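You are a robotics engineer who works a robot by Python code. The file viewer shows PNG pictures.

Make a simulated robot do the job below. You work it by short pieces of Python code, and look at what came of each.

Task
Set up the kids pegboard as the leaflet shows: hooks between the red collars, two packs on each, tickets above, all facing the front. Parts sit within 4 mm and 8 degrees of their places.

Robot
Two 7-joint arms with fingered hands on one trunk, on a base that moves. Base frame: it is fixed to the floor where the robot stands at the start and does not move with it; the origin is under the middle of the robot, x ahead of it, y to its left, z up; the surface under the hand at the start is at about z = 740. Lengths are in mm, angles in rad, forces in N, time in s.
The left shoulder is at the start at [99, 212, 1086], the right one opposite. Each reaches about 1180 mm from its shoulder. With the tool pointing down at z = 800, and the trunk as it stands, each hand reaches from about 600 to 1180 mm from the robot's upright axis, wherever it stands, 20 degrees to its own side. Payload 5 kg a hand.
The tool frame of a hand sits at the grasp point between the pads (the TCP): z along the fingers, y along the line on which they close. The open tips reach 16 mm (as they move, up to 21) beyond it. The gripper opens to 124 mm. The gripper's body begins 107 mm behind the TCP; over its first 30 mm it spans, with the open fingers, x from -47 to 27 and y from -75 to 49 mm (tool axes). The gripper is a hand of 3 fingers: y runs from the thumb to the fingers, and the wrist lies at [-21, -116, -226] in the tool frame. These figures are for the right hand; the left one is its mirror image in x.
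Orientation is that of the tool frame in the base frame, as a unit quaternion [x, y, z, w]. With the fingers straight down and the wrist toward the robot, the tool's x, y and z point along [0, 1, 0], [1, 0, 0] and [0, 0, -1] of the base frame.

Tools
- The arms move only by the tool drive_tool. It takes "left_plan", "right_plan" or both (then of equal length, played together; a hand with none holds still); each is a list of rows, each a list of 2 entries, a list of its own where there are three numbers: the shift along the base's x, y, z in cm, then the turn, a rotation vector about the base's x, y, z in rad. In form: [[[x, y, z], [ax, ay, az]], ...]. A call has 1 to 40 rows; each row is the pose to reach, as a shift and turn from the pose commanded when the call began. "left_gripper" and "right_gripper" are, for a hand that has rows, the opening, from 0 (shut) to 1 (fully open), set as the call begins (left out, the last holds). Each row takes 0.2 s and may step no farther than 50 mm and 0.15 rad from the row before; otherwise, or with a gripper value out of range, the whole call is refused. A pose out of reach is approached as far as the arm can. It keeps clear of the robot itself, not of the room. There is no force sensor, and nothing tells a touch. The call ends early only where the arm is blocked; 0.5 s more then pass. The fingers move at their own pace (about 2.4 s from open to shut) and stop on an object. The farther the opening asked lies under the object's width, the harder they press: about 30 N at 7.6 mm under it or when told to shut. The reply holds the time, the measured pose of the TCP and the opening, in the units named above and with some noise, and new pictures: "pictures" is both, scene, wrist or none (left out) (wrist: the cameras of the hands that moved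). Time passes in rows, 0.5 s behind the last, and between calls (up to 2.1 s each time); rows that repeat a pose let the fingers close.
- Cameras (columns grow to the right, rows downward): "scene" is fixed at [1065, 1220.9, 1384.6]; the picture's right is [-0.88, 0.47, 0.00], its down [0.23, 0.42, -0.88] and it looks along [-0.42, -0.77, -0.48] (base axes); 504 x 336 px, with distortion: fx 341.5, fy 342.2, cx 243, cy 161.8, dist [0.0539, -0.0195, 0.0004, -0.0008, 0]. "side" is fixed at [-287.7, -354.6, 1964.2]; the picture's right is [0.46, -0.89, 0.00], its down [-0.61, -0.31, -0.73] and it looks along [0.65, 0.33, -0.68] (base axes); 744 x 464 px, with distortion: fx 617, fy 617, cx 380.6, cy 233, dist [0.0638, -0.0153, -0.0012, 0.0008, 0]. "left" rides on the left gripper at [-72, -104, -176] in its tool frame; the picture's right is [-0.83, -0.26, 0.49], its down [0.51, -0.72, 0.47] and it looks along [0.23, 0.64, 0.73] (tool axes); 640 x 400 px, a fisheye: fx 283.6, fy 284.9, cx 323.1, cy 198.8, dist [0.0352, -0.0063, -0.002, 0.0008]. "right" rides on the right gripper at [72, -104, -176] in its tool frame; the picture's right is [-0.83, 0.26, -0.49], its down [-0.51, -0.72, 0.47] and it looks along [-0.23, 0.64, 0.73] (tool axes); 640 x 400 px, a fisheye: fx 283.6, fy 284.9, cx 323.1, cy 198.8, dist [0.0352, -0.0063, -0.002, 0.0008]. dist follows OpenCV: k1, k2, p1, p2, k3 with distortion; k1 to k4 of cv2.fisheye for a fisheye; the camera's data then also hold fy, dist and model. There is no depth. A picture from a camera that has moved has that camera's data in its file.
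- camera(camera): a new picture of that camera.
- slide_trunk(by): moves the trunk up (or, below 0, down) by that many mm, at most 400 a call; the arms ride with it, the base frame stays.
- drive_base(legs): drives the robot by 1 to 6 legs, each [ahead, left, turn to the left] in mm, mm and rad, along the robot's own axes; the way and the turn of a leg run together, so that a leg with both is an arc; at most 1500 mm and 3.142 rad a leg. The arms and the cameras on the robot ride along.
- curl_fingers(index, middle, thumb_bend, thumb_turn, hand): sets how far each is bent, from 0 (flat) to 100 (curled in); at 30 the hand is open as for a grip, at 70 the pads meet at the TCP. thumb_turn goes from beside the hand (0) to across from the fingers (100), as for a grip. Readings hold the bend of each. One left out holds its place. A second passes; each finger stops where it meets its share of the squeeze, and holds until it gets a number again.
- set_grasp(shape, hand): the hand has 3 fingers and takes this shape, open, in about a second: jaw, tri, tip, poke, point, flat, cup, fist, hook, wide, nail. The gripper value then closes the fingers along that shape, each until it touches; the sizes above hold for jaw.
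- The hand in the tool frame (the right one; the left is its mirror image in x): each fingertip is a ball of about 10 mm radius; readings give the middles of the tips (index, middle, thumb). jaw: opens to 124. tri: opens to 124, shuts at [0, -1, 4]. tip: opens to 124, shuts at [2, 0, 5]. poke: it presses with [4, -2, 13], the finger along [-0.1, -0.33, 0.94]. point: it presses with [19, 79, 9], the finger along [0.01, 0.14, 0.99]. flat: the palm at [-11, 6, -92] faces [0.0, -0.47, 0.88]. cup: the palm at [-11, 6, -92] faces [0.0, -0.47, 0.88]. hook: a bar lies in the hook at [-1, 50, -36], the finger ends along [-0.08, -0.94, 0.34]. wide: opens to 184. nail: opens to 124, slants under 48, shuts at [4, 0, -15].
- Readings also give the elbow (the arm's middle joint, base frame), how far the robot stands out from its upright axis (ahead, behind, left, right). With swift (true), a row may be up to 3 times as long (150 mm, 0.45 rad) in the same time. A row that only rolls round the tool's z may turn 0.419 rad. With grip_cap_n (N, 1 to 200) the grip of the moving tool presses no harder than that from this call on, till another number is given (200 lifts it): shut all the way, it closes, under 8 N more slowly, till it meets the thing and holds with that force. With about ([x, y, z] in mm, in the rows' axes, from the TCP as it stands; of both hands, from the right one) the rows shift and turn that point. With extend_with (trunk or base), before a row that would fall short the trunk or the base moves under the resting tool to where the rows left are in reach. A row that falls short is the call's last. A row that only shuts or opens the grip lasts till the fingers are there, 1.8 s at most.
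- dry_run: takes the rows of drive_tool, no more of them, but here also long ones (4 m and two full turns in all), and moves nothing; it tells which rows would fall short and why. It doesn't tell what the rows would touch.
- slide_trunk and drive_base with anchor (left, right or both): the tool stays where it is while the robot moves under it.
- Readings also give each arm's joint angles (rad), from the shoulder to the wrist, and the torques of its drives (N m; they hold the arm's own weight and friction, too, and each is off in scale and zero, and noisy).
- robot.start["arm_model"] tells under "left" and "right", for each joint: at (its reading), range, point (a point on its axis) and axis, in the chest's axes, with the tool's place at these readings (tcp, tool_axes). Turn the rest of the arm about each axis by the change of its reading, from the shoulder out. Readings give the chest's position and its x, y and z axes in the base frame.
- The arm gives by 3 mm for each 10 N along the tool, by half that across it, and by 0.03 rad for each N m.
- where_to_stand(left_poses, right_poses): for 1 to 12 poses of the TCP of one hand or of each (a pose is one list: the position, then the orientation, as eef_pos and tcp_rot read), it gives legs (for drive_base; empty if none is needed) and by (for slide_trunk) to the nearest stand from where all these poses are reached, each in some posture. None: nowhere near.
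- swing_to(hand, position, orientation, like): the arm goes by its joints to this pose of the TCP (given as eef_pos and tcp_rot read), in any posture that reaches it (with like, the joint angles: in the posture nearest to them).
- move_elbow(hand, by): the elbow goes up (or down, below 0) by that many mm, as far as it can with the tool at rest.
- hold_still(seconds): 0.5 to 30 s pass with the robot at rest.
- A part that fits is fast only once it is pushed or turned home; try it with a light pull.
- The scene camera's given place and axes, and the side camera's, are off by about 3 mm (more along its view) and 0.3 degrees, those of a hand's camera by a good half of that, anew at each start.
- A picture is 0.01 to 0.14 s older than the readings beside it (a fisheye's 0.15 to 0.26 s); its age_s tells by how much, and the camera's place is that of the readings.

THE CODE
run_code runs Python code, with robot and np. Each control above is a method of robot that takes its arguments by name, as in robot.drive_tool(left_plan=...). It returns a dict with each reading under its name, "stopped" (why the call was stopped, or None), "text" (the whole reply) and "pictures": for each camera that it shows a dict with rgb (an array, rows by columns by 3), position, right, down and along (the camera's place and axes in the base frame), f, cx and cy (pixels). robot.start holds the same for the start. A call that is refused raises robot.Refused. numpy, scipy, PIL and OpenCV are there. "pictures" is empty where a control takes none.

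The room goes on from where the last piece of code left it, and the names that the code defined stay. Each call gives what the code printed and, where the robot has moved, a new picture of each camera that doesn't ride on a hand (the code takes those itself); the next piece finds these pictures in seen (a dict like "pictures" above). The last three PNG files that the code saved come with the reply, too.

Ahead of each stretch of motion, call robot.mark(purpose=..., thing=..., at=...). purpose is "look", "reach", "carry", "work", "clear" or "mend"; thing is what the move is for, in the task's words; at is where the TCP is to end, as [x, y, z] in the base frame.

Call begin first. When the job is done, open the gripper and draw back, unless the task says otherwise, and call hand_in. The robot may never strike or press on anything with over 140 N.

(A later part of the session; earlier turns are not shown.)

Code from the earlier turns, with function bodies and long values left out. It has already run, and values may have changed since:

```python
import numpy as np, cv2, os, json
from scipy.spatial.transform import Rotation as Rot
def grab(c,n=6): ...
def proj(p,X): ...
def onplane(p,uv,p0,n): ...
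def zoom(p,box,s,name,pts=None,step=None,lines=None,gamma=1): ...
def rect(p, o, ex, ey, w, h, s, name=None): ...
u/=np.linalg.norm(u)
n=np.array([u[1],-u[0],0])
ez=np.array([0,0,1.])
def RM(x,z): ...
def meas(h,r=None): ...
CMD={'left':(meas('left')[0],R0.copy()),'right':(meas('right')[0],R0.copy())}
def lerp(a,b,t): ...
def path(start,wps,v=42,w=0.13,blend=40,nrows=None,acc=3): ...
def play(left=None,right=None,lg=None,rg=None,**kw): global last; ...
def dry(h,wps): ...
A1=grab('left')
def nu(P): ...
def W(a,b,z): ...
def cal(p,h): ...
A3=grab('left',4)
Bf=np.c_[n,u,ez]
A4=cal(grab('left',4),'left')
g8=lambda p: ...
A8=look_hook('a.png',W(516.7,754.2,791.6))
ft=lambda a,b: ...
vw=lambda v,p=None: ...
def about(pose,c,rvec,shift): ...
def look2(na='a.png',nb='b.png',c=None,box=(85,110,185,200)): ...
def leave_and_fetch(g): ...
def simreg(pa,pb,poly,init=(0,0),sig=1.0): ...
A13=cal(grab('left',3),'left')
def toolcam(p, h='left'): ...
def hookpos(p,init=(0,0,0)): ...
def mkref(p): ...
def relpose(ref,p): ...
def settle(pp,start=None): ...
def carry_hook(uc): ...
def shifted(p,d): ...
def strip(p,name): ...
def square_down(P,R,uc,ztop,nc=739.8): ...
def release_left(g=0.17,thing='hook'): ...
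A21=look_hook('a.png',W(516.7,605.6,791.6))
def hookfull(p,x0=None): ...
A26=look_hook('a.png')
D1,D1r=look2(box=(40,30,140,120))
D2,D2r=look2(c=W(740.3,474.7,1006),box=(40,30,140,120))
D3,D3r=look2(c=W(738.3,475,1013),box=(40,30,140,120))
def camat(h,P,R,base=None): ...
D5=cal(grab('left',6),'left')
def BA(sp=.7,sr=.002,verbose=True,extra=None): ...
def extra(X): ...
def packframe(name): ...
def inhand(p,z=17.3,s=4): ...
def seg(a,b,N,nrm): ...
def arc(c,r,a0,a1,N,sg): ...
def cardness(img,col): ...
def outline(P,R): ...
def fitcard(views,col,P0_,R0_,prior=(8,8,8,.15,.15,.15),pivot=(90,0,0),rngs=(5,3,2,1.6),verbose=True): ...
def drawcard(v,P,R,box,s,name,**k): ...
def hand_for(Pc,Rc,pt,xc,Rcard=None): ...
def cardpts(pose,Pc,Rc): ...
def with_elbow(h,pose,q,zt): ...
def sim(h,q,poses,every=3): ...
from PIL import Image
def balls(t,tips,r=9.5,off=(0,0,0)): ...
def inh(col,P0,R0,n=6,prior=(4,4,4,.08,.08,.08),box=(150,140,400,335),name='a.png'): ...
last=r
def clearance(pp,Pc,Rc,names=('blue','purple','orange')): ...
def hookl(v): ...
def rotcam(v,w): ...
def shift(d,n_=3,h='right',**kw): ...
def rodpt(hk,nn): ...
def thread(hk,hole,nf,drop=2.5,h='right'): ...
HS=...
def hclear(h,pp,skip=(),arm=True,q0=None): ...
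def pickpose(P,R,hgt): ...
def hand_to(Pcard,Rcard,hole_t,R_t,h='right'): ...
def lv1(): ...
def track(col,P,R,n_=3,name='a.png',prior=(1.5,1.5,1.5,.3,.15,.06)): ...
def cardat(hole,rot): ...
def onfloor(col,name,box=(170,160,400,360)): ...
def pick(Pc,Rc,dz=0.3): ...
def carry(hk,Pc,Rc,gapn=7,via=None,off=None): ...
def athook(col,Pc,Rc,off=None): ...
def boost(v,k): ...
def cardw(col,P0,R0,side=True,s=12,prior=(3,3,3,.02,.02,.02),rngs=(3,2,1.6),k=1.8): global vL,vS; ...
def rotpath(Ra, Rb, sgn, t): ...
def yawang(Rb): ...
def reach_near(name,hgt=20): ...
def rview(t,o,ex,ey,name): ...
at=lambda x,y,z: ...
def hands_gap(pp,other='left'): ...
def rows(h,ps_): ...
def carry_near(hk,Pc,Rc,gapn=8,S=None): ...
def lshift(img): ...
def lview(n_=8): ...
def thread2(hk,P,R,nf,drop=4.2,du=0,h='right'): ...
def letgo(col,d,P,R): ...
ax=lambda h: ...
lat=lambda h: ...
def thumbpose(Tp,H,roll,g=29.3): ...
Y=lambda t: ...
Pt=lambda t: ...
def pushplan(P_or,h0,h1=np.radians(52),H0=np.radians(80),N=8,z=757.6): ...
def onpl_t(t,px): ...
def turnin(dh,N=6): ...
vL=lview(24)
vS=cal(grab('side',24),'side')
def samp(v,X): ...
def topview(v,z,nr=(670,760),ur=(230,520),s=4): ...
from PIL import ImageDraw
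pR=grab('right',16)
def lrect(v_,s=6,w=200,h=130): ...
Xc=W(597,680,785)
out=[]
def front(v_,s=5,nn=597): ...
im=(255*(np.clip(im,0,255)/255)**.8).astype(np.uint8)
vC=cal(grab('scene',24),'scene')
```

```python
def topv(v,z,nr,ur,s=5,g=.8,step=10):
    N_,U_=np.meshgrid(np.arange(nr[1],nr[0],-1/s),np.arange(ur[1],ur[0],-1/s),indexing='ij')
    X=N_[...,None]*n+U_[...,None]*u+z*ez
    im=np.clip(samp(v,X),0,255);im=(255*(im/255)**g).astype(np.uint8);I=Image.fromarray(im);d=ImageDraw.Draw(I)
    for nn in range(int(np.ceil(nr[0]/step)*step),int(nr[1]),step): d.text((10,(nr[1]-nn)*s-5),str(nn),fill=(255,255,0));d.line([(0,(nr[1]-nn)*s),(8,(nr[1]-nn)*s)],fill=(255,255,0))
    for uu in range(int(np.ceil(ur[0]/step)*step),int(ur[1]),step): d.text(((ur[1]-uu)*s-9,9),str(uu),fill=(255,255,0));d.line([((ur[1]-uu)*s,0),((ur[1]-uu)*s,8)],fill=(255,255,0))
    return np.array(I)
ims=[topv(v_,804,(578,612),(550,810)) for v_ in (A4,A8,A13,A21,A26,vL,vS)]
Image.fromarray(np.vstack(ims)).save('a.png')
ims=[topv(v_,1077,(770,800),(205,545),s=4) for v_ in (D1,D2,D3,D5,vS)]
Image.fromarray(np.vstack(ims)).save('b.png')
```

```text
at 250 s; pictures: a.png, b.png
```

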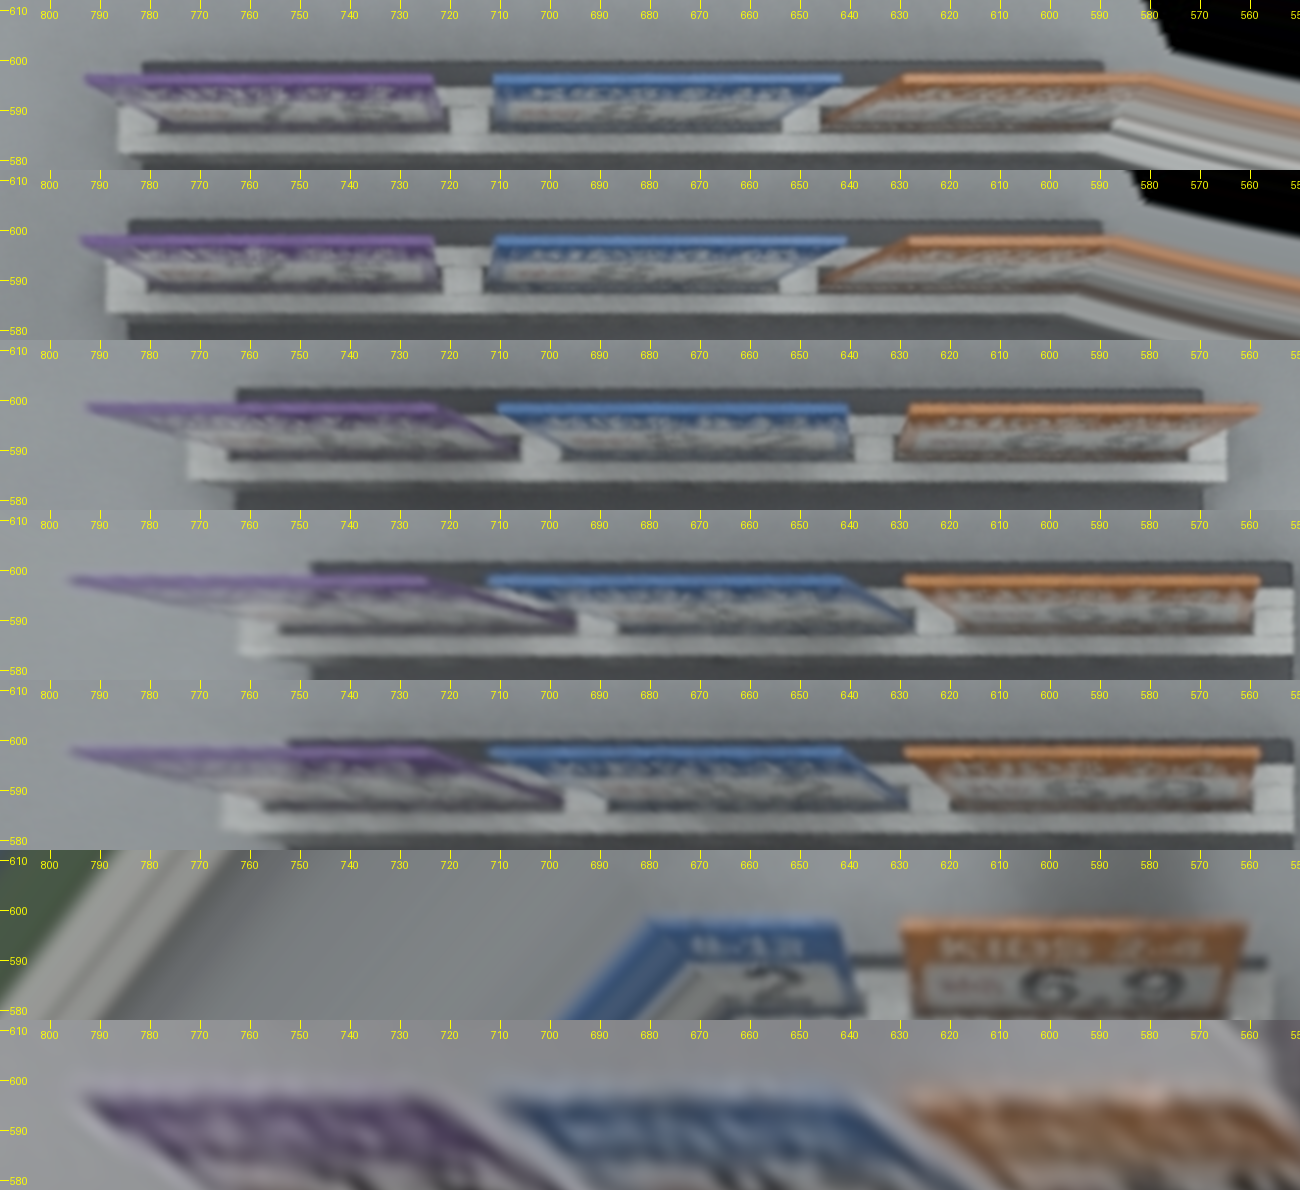

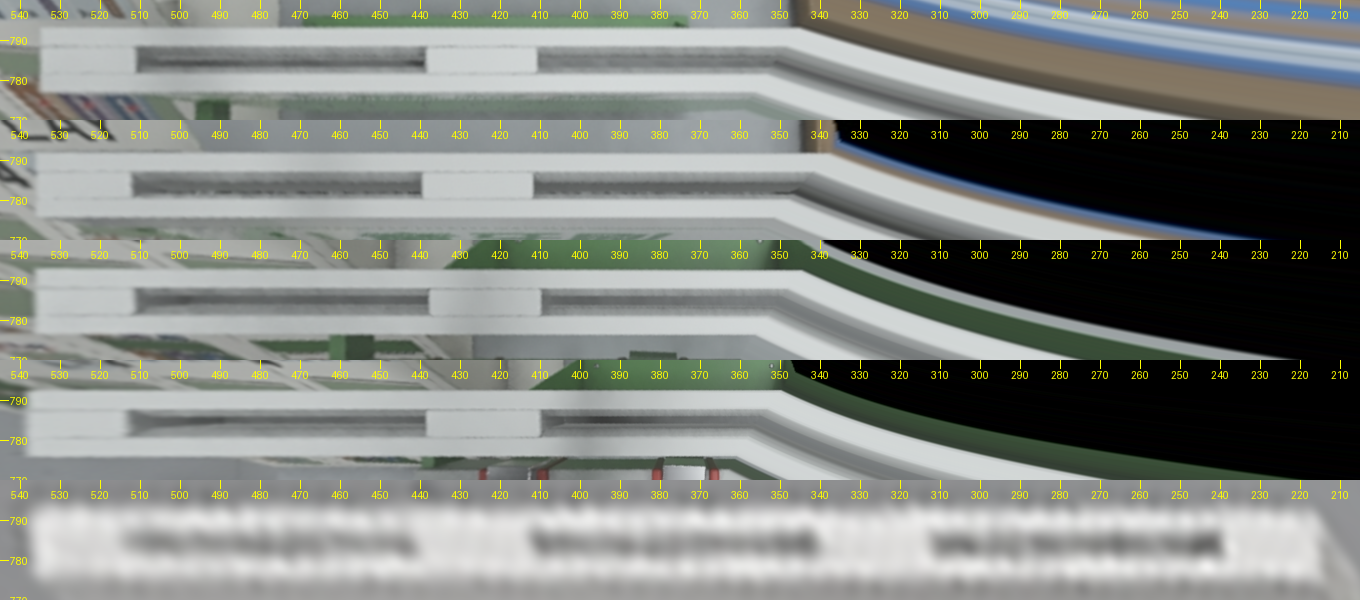

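```python
TK={'orange':W(597.8,593.8,804),'blue':W(597.6,676.2,804),'purple':W(597.6,758.3,804)}
SLOT={'orange':W(783.9,475.5,1077),'purple':W(783.9,375.3,1077),'blue':W(783.9,275.2,1077)}
Rt0=RM(u,-ez);print((Bf.T@CMD['left'][1]).round(2),last['left_fingertips'],last['left_joint angles'],last['left_shape'])
SR=CMD['right'];SL=CMD['left']
Rr=SR[1]
rp=[(SR[0]-n*10,Rr)]+path((SR[0]-n*10,Rr),[(W(612,462,919),Rr),(W(560,215,925),Rot.from_rotvec(n*0+u*0.25).as_matrix()@Rr)],v=46,w=.13,blend=[35])
G=(TK['orange']-ez*7.5,Rt0)
lp=settle(path(SL,[(G[0]+ez*45,Rt0),G],v=40,w=.12,blend=[25]))
print(len(rp),len(lp))
def gap2(L,R_):
    A=[(L[0]+L[1]@(np.array(c,float)*[-1,1,1]),r_) for c,r_ in HS];B=[(R_[0]+R_[1]@np.array(c,float),r_) for c,r_ in HS]
    return round(min(np.linalg.norm(X-Y)-a-b for X,a in A for Y,b in B))
for dl in (3,4,5):
    LP=[SL]*dl+lp;RP=rp+[rp[-1]]*(len(LP)-len(rp));print(dl,[gap2(a,b) for a,b in zip(LP,RP)])
print(hclear('right',rp));res_,ql=hclear('left',lp);print(res_,ql.round(2))
dry('right',rp)
r=dry('left',[G,(G[0]+ez*60,Rt0),(W(680,520,1130),Rt0),(SLOT['orange']+ez*55,Rt0),(SLOT['orange']+ez*28,Rt0),(SLOT['purple']+ez*28,Rt0),(SLOT['blue']+ez*60,Rt0),(SLOT['blue']+ez*28,Rt0)])
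sim('left',ql,[(G[0]+ez*60,Rt0),(W(640,560,1000),Rt0),(W(680,520,1130),Rt0),(SLOT['orange']+ez*55,Rt0),(SLOT['purple']+ez*28,Rt0),(SLOT['blue']+ez*28,Rt0)],every=1)
print(np.round(robot.start['arm_model']['left']['range'],2).tolist())
```

```text
[[ 0.5   0.84  0.22]
 [ 0.87 -0.48 -0.13]
 [-0.    0.26 -0.97]] [[-7.1, 22.1, 6.0], [15.7, 21.8, 4.9], [0.3, -23.2, 4.6]] [2.454, 1.445, -1.709, 1.763, 2.061, -0.859, -0.564] jaw
11 10
3 [20, 27, 46, 80, 114, 154, 172, 183, 190, 195, 201, 200, 199]
4 [20, 27, 46, 82, 115, 152, 192, 204, 210, 208, 204, 201, 200, 199]
5 [20, 27, 46, 82, 117, 153, 191, 225, 229, 228, 217, 204, 201, 200, 199]
({'hook orange': (24, 1, 'hand'), 'packs purple': (23, 0, 'hand'), 'packs orange': (-9, 0, 'hand')}, array([ 2.04747753,  0.40896368, -1.7111547 ,  2.48692545, -0.04988584,
       -1.66124255,  0.14187611]))
{'leaf': (39, 9, 'hand'), 'rack': (-12, 7, 'hand')} [ 2.35  1.43 -1.87  1.93  1.29 -0.81  0.41]
every row is in reach
right fingertips at the last pose, as now bent (base frame): [[600.0, 115.0, 911.0], [605.0, 114.0, 936.0], [590.0, 65.0, 925.0]]
every row is in reach
left fingertips at the last pose, as now bent (base frame): [[844.0, 92.0, 1100.0], [848.0, 116.0, 1100.0], [801.0, 110.0, 1101.0]]
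   [597.8 593.8 856.5] elbow [ 196.  680. 1099.] [ 2.42  1.44 -1.82  1.94  1.37 -0.92  0.37] 0.0
   [ 640.  560. 1000.] elbow [ 251.  662. 1141.] [ 2.58  1.3  -1.71  1.87  1.5  -1.15  0.39] 0.0
   [ 680.  520. 1130.] elbow [ 311.  626. 1199.] [ 2.7   1.12 -1.65  1.71  1.59 -1.31  0.41] 0.0
   [ 783.9  475.5 1132. ] elbow [ 395.  562. 1225.] [ 2.65  0.9  -1.66  1.49  1.58 -1.26  0.41] 0.0
   [ 783.9  375.3 1105. ] elbow [ 418.  538. 1231.] [ 2.64  0.83 -1.67  1.63  1.51 -1.24  0.63] 0.0
   [ 783.9  275.2 1105. ] elbow [ 449.  494. 1252.] [ 2.65  0.71 -1.67  1.69  1.47 -1.26  0.82] 0.0
[[-1.15, 2.97], [-0.4, 2.57], [-2.57, 2.57], [0.03, 2.51], [-2.86, 2.86], [-2.01, 2.01], [-3.0, 3.0]]
at 250 s; pictures: scene, side
```

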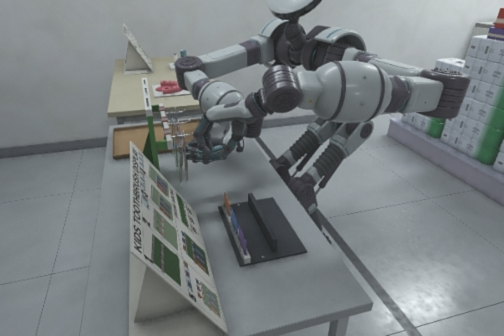

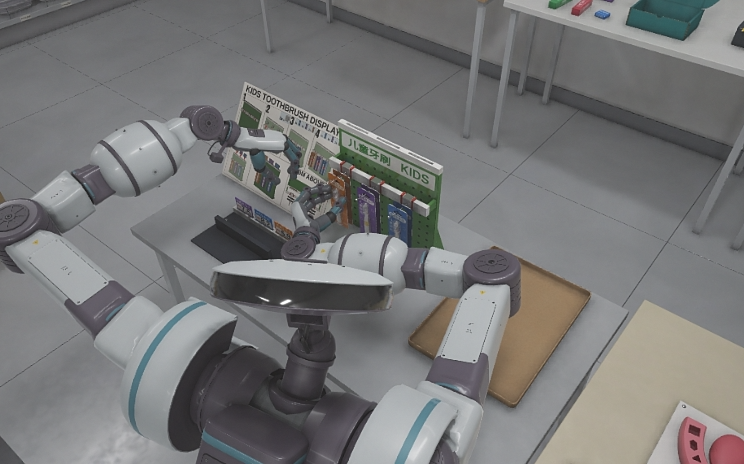

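```python
rp=[(SR[0]-n*10,Rr)]+path((SR[0]-n*10,Rr),[(W(612,462,919),Rr),(W(600,150,925),Rot.from_rotvec(u*0.3).as_matrix()@Rr)],v=46,w=.13,blend=[35])
res_,q=hclear('right',rp[2:]);print(len(rp),res_,q.round(2))
LP=[SL]*3+lp
print([gap2(a,b) for a,b in zip(LP,rp)])
robot.mark(purpose='reach',thing='orange ticket',at=[float(v) for v in G[0].round()])
r=play(left=LP,right=rp)
K1=grab('left',8); t=toolcam(K1,'left')
def tout(P,R,H=50,w=35,th=1):
    # ticket frame: origin top centre, x width, y normal (away), z down
    f=lambda y:[[-w,y,0],[w,y,0],[w,y,H],[-w,y,H],[-w,y,0]]
    seg=lambda L:np.vstack([np.linspace(a,b,12) for a,b in zip(L[:-1],L[1:])])
    return [P+seg(np.array(f(-th),float))@R.T,P+seg(np.array([[-w,-th,0],[-w,th,0],[w,th,0],[w,-th,0]],float))@R.T]
Ph,Rh=meas('left');Pk=Rh.T@(TK['orange']-Ph);Rk=Rh.T@Rt0;print(Pk)
zoom(t,(250,170,450,370),5,'a.png',lines=[proj(t,L) for L in tout(Pk,Rk,38)],gamma=.8)
Image.fromarray(K1['rgb'].astype(np.uint8)).resize((1280,800),Image.BICUBIC).save('b.png')
```

```text
12 {'hook orange': (30, 0, 'hand'), 'packs orange': (32, 0, 'hand')} [ 2.06  0.62 -1.68  2.51  0.02 -1.49  0.14]
[20, 27, 48, 82, 116, 156, 189, 203, 222, 239, 257, 266]
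left t 252.4 pos [706.2 455.5 804.2] d [-3.2  0.8  7.7] drot [-0.001  0.004 -0.002] open 22.0 q [ 2.33  1.43 -1.83  1.94  1.3  -0.83  0.4 ] elbow [ 199.  682. 1092.] stopped None
right t 252.4 pos [623.7  37.  924.6] d [ 5.6 16.7 -0.4] drot [-0.006 -0.018  0.001] open 31.1 q [ 2.08  0.6  -1.71  2.51 -0.01 -1.49  0.16] elbow [ 510. -452. 1030.] stopped None
time: 252.4
left_eef_pos: [706.2, 455.5, 804.2]
left_tcp_rot: [0.779, 0.628, -0.002, -0.001]
left_opening: 22.0
left_shape: jaw
left_bend: [62.0, 62.0, 64.0, 100.0]
left_fingertips: [[-7.1, 22.1, 6.0], [15.7, 21.8, 4.9], [0.3, -23.2, 4.6]]
left_joint angles: [2.325, 1.433, -1.827, 1.937, 1.304, -0.831, 0.396]
left_joint torques: [24.55, -3.62, 20.51, 3.28, -0.28, 1.41, 0.11]
left_elbow: [199.1, 681.8, 1092.3]
right_eef_pos: [623.7, 37.0, 924.6]
right_tcp_rot: [0.081, 0.787, -0.081, 0.606]
right_opening: 31.1
right_shape: tri
right_bend: [60.0, 60.0, 60.0, 100.0]
right_fingertips: [[12.0, 24.5, 4.9], [-13.2, 25.0, 5.0], [-0.5, -25.5, 3.8]]
right_joint angles: [2.082, 0.597, -1.714, 2.51, -0.012, -1.491, 0.159]
right_joint torques: [21.73, -1.59, 13.12, 3.26, -0.85, -0.53, -0.1]
right_elbow: [510.0, -451.7, 1030.3]
right hand out of reach, approached as far as the arm can: row 11 (row 11: joint 4 at its end (1 is at the shoulder); short by 7.0 mm and 0.0 rad)
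left joints allow a turn about the tool's z of: [3.316, -2.618]
right joints allow a turn about the tool's z of: [3.665, -3.491]
trunk travel left (down, up): [-275.0, 288.0]
robot x, y, heading: [-2.4, -1.4, -0.002]
stands out: [782.0, 297.0, 761.0, 530.0]
chest position: [82.6, -0.6, 1098.4]
chest axes: [[0.8076, -0.0001, -0.5898], [-0.0001, 1.0, -0.0003], [0.5898, 0.0003, 0.8076]]
[-0.1422308   3.30623891  0.18682623]
at 252 s; pictures: scene, side, a.png, b.png
```

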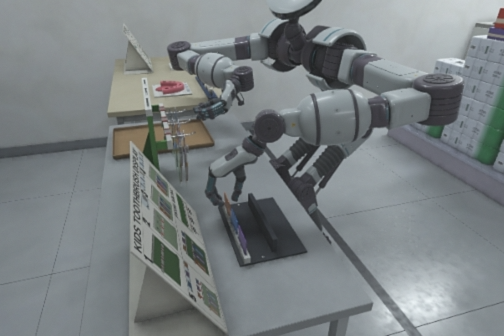

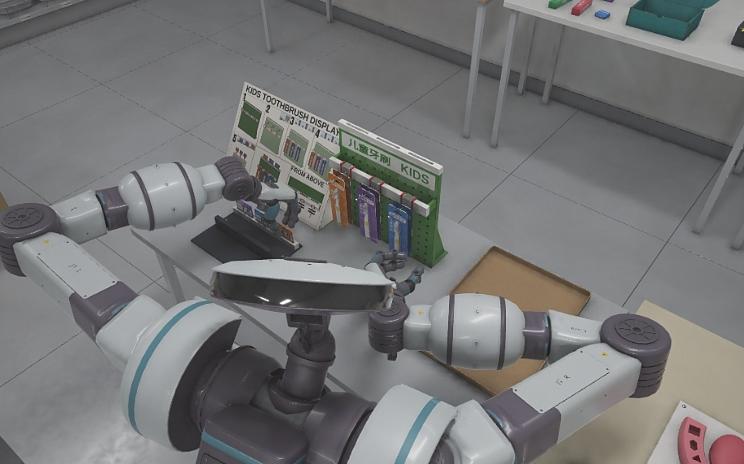

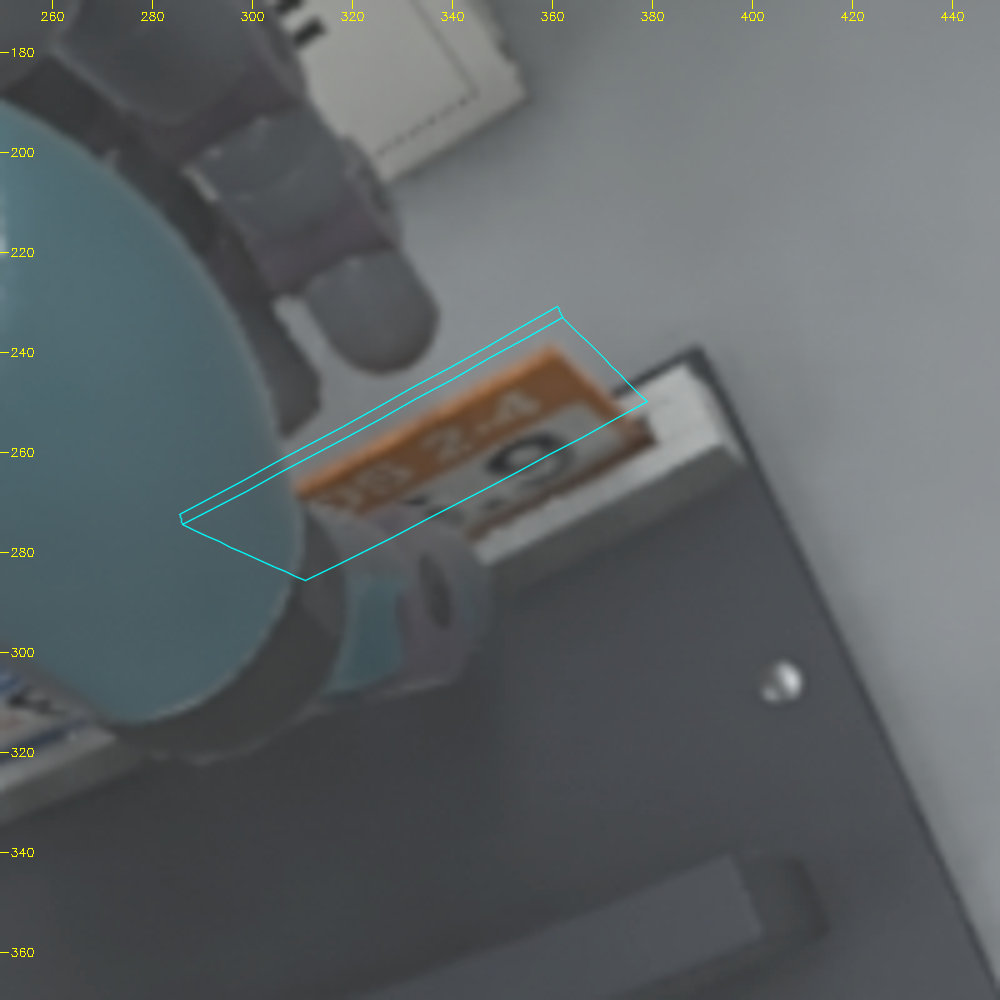

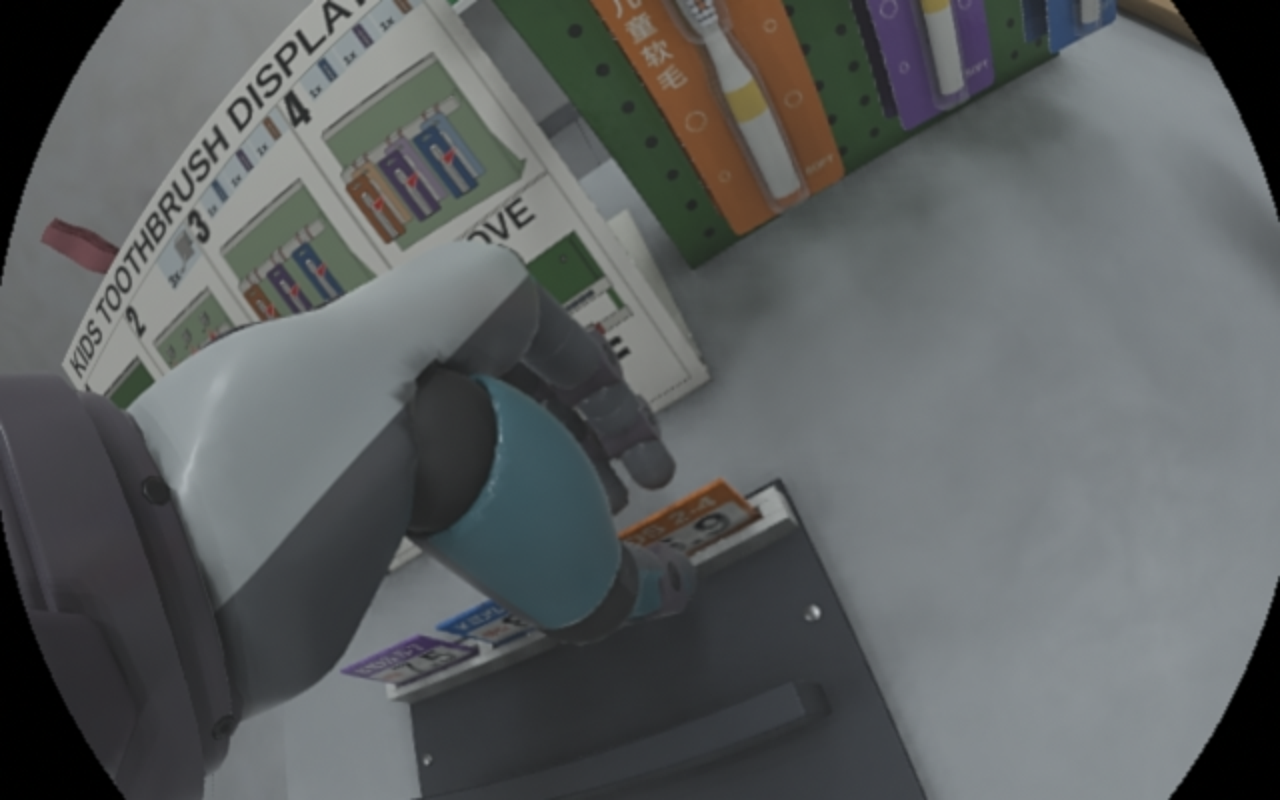

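```python
print([np.round(x[0],1) for x in LP[9:]]);print([np.round(x[0],1) for x in rp[9:]])
r=robot.camera(camera='left');print([k for k in r]);print(r['text'][:600])
K1=grab('left',8);t=toolcam(K1,'left');v1=cal(K1,'left')
zoom(t,(250,170,450,370),5,'a.png',lines=[proj(t,L) for L in tout(Pk,Rk,38)],gamma=.8)
zoom(v1,(250,170,450,370),5,'b.png',lines=[proj(v1,L) for L in tout(TK['orange'],Rt0,38)],gamma=.8)
```

```text
[array([709.4, 454.6, 823.2]), array([709.4, 454.7, 805.4]), array([709.4, 454.7, 797.4]), array([709.4, 454.7, 796.5])]
[array([626.1,  51.4, 924.4]), array([620.8,  30.7, 924.8]), array([618.1,  20.3, 925. ])]
['stopped', 'text', 'taken', 'pictures']
taken
at 252 s; pictures: a.png, b.png
```

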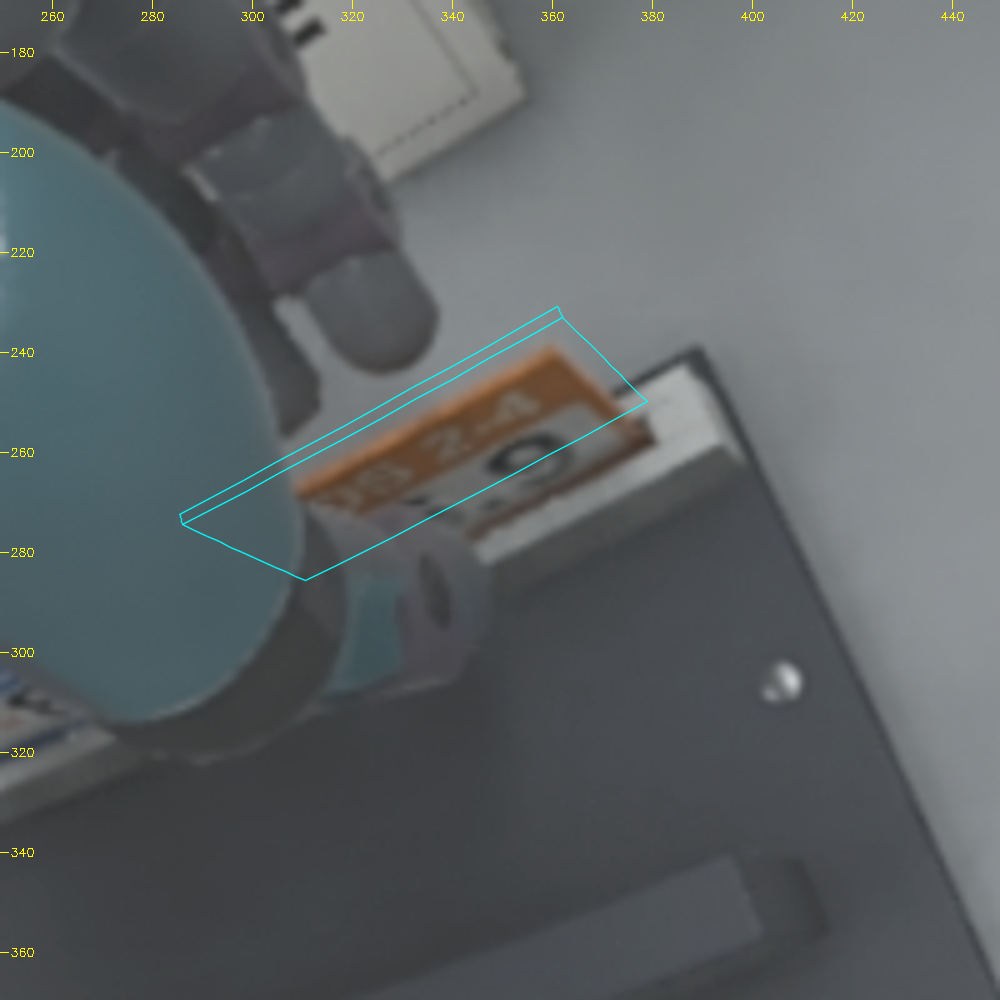

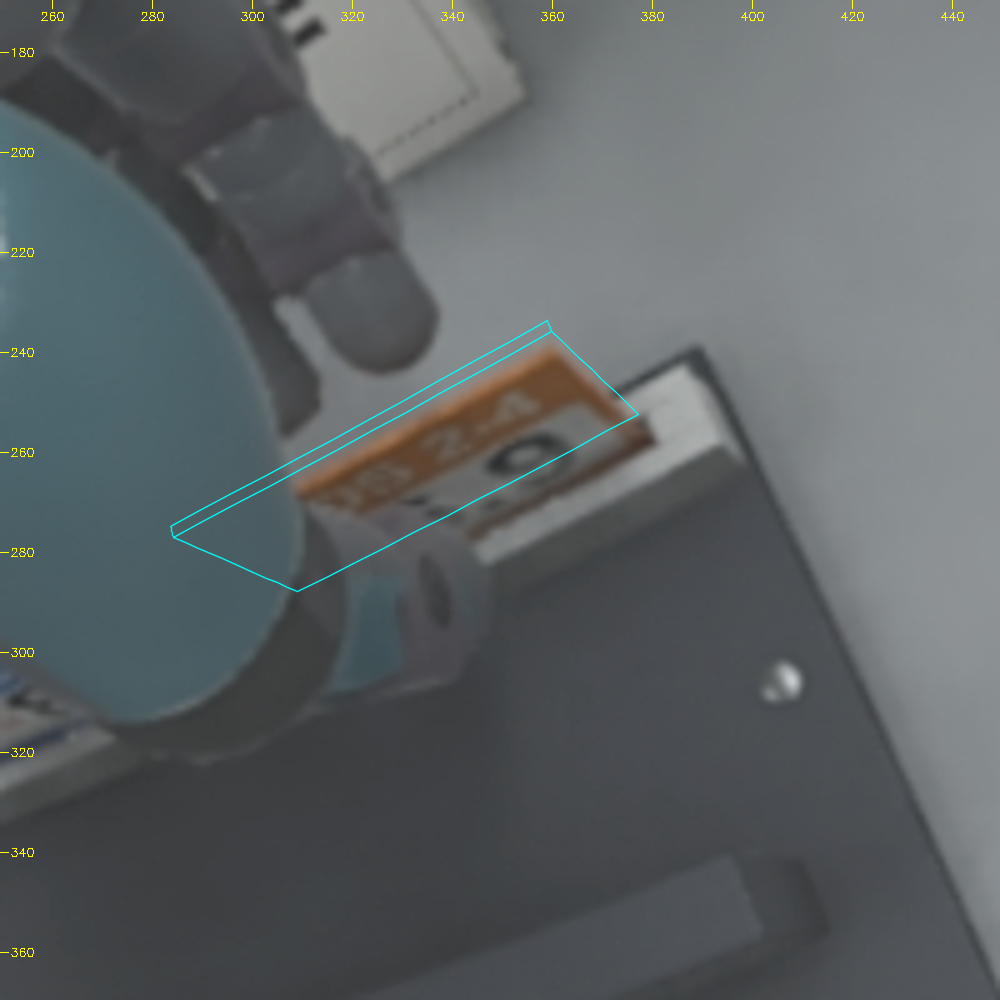

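```python
z0=[[[0,0,0],[0,0,0]]]
a=robot.dry_run(left_plan=z0);print(a['text']);b=robot.dry_run(right_plan=z0);print(b['text'])
for h,c in (('left',LP[10]),('right',rp[10])):
    Ph,Rh=meas(h);tp=np.array(last[h+'_fingertips']);print(h,'cmd',(c[0]+tp@c[1].T).round(1).tolist(),'meas',(Ph+tp@Rh.T).round(1).tolist())
```

```text
every row is in reach
left fingertips at the last pose, as now bent (base frame): [[729.0, 443.0, 800.0], [733.0, 467.0, 800.0], [686.0, 460.0, 801.0]]
every row is in reach
right fingertips at the last pose, as now bent (base frame): [[630.0, 60.0, 910.0], [636.0, 59.0, 935.0], [620.0, 10.0, 924.0]]
left cmd [[729.5, 443.1, 799.4], [734.0, 465.4, 800.5], [686.8, 459.8, 800.8]] meas [[726.3, 443.9, 798.1], [730.8, 466.2, 799.2], [683.6, 460.7, 799.7]]
right cmd [[627.8, 53.8, 911.3], [634.6, 53.5, 935.6], [618.7, 5.0, 925.0]] meas [[630.8, 60.1, 911.0], [637.4, 59.8, 935.4], [621.6, 11.3, 924.9]]
at 252 s; pictures: scene, side
```

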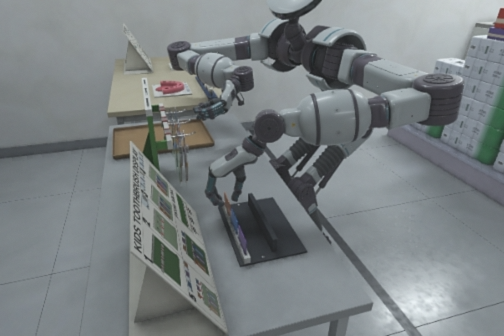

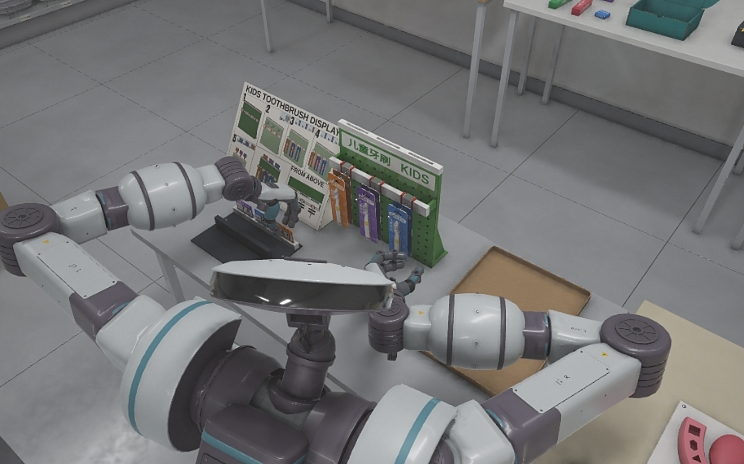

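```python
CMD['left']=LP[10];Ph,Rh=meas('right');CMD['right']=(Ph-np.array([1.1,.7,.8]),Rh)
G=(TK['orange']-ez*7.0+n*1.0,Rt0)
r=play(left=settle([lerp(CMD['left'],G,.6),G]))
def tshow(Pk,Rk,H=38,name='a.png',box=(250,170,450,370),s=5,nn=8):
    global K1,tK
    K1=grab('left',nn);tK=toolcam(K1,'left')
    zoom(tK,box,s,name,lines=[proj(tK,L) for L in tout(Pk,Rk,H)],gamma=.8)
Ph,Rh=meas('left');Pk=Rh.T@(TK['orange']-Ph);Rk=Rh.T@Rt0;print(Pk)
tshow(Pk,Rk)
print(np.round(onplane(tK,(0,0),[0,0,0],[0,0,1])))
zoom(tK,(290,210,400,300),10,'b.png',pts=proj(tK,np.array(last['left_fingertips'])),gamma=.8)
```

```text
left t 253.3 pos [709.5 455.1 795.8] d [-0.9  0.7 -1.2] drot [ 0.     0.003 -0.002] open 22.0 q [ 2.31  1.43 -1.83  1.93  1.3  -0.82  0.4 ] elbow [ 202.  681. 1088.] stopped None
[-0.45442298 -0.02732122 -8.1998189 ]
[-271. -412.    0.]
at 253 s; pictures: scene, side, a.png, b.png
```

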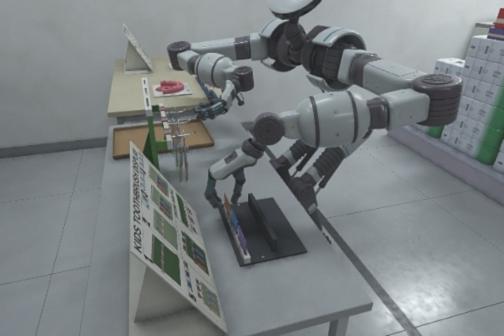

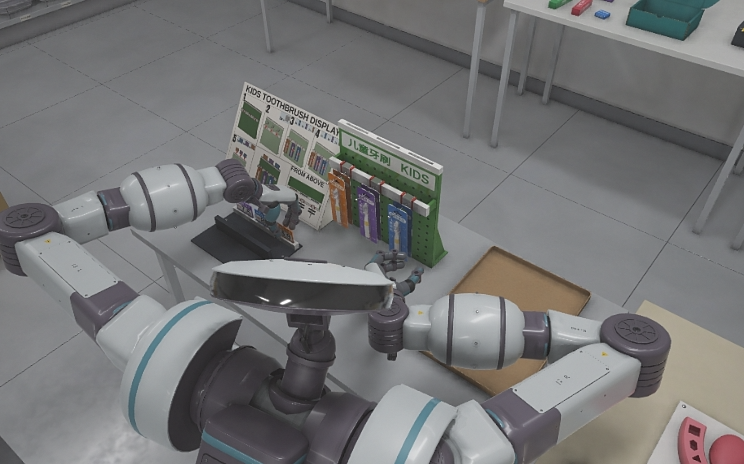

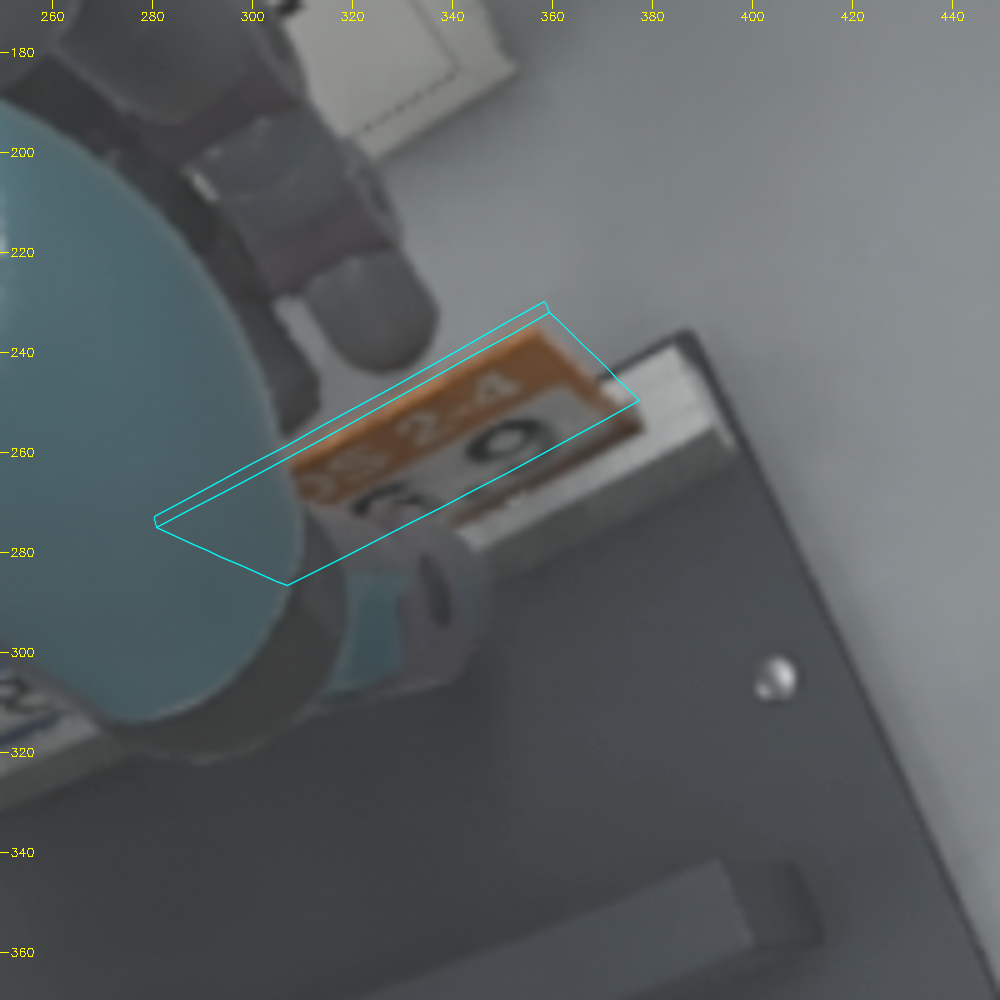

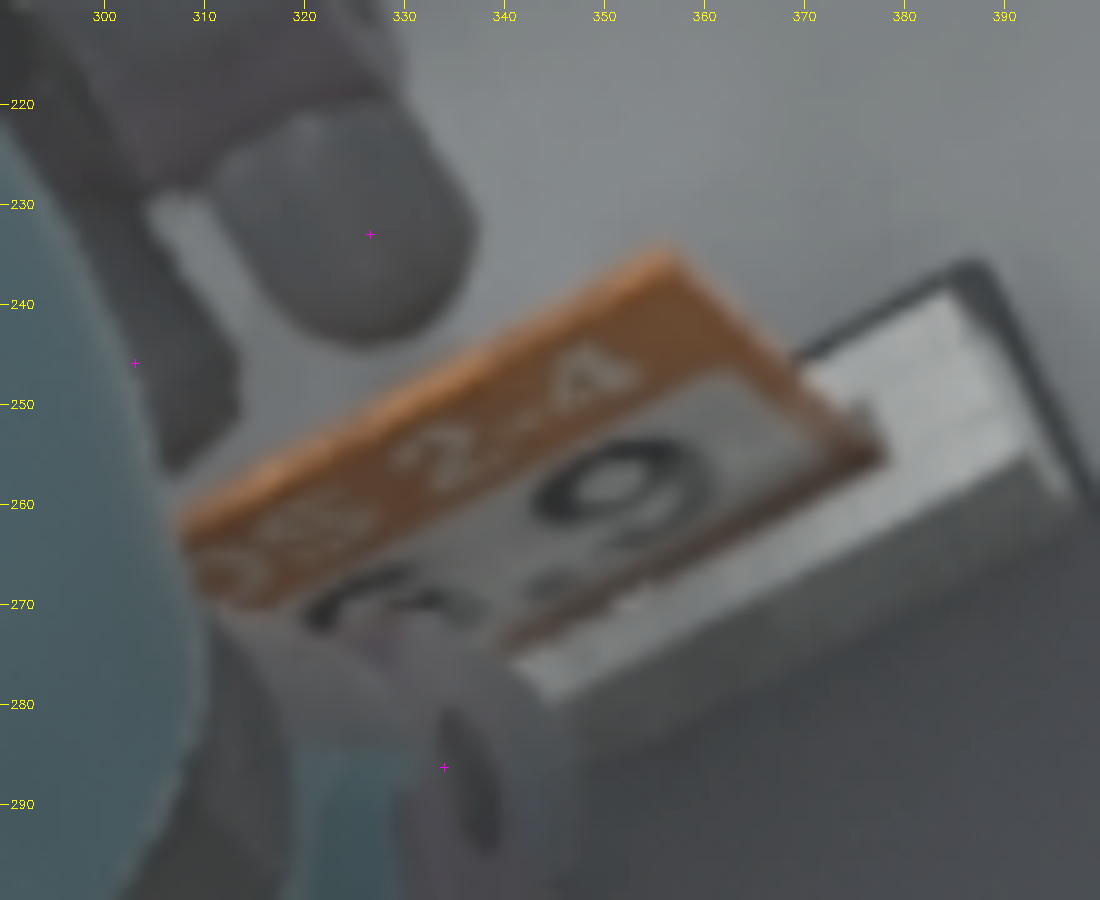

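```python
print(onplane(tK,(356.3,235),[0,0,-8.2],[0,0,1]).round(1),onplane(tK,(310,260),[0,0,-8.2],[0,0,1]).round(1),'pocket corner',onplane(tK,(378.5,255.7),[0,0,29.8],[0,0,1]).round(1),onplane(tK,(375.7,249),[0,0,29.8],[0,0,1]).round(1))
G=CMD['left']
r=play(left=[G],lg=0.0,grip_cap_n=11);print(r['left_fingertips'],r['left_joint torques'])
K2=grab('left',8);zoom(K2,(290,210,400,300),10,'b.png',gamma=.8)
```

```text
[-32.5  -1.9  -8.2] [ 7.  -1.5 -8.2] pocket corner [-34.2  -6.1  29.8] [-34.3   0.4  29.8]
left t 254.8 pos [709.5 455.1 795.8] d [-0.9  0.7 -1.2] drot [-0.001  0.002 -0.002] open 1.3 q [ 2.31  1.43 -1.83  1.93  1.3  -0.82  0.4 ] elbow [ 202.  681. 1088.] stopped None
[[-8.3, 7.7, 4.6], [16.7, 8.3, 5.0], [0.5, -10.8, 3.2]] [23.7, -2.65, 20.69, 2.98, -0.18, 1.49, 0.22]
at 255 s; pictures: scene, side, b.png
```

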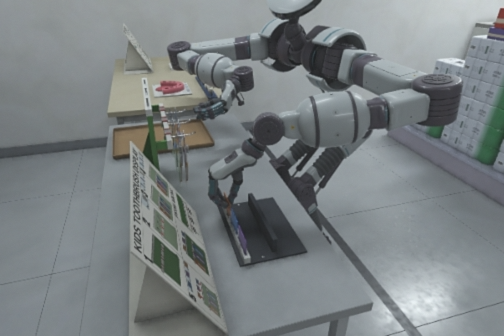

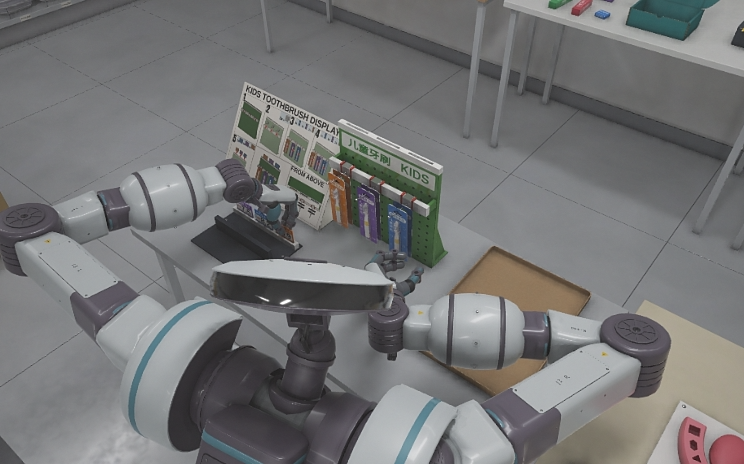

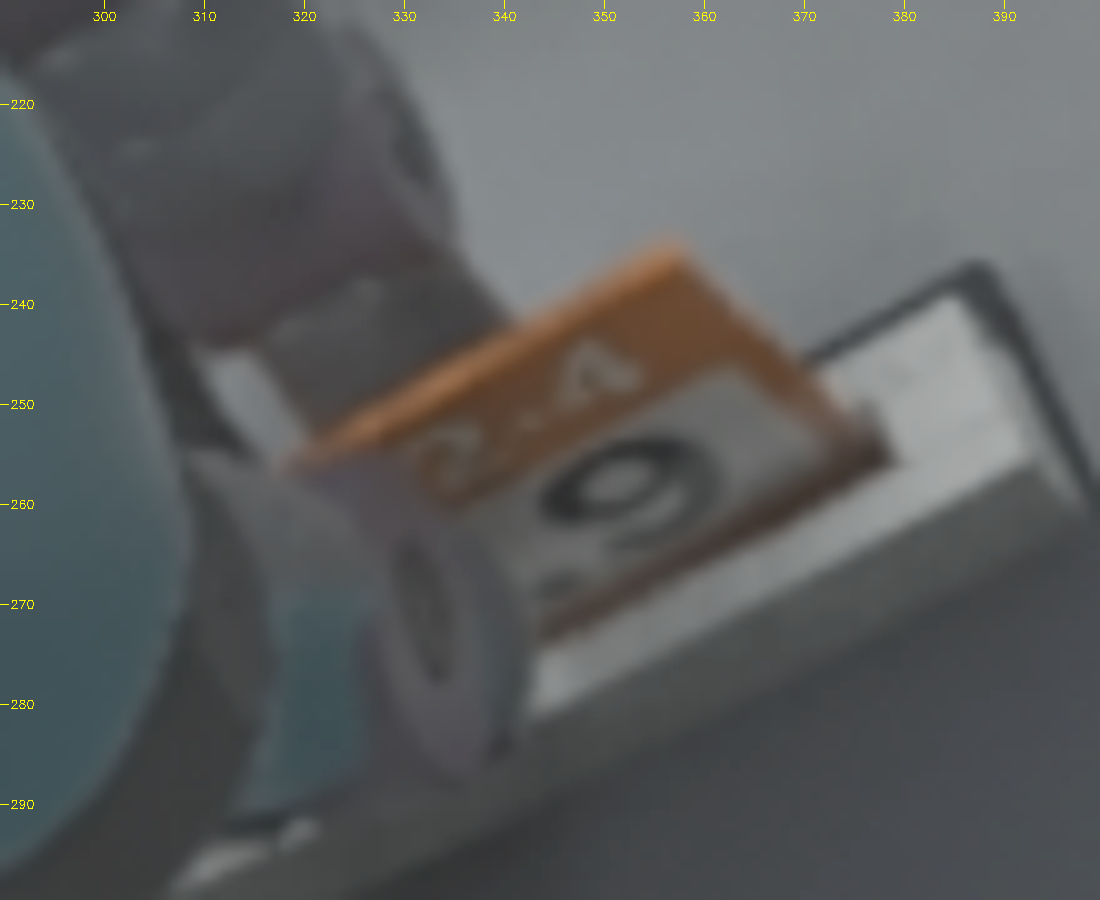

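```python
G=CMD['left']
robot.mark(purpose='carry',thing='orange ticket',at=[float(v) for v in (SLOT['orange']+ez*30).round()])
r=play(left=[(G[0]+ez*z,G[1]) for z in (4,11,20,30,34)]);print(r['left_fingertips'],r['left_joint torques'])
K3=grab('left',12);zoom(K3,(290,210,420,310),9,'b.png',gamma=.8)
pR2=grab('right',8);Image.fromarray(pR2['rgb']).resize((1280,800),Image.BICUBIC).save('a.png')
```

```text
left t 256.2 pos [708.9 456.5 830.9] d [-1.5  2.1 -0.1] drot [-0.001  0.002 -0.002] open 0.6 q [ 2.36  1.43 -1.82  1.94  1.34 -0.87  0.38] elbow [ 197.  682. 1096.] stopped None
[[-8.4, 8.0, 5.2], [15.9, 6.9, 5.6], [0.4, -10.6, 2.9]] [23.92, -4.62, 21.05, 3.22, -0.08, 1.31, 0.14]
at 256 s; pictures: scene, side, b.png, a.png
```

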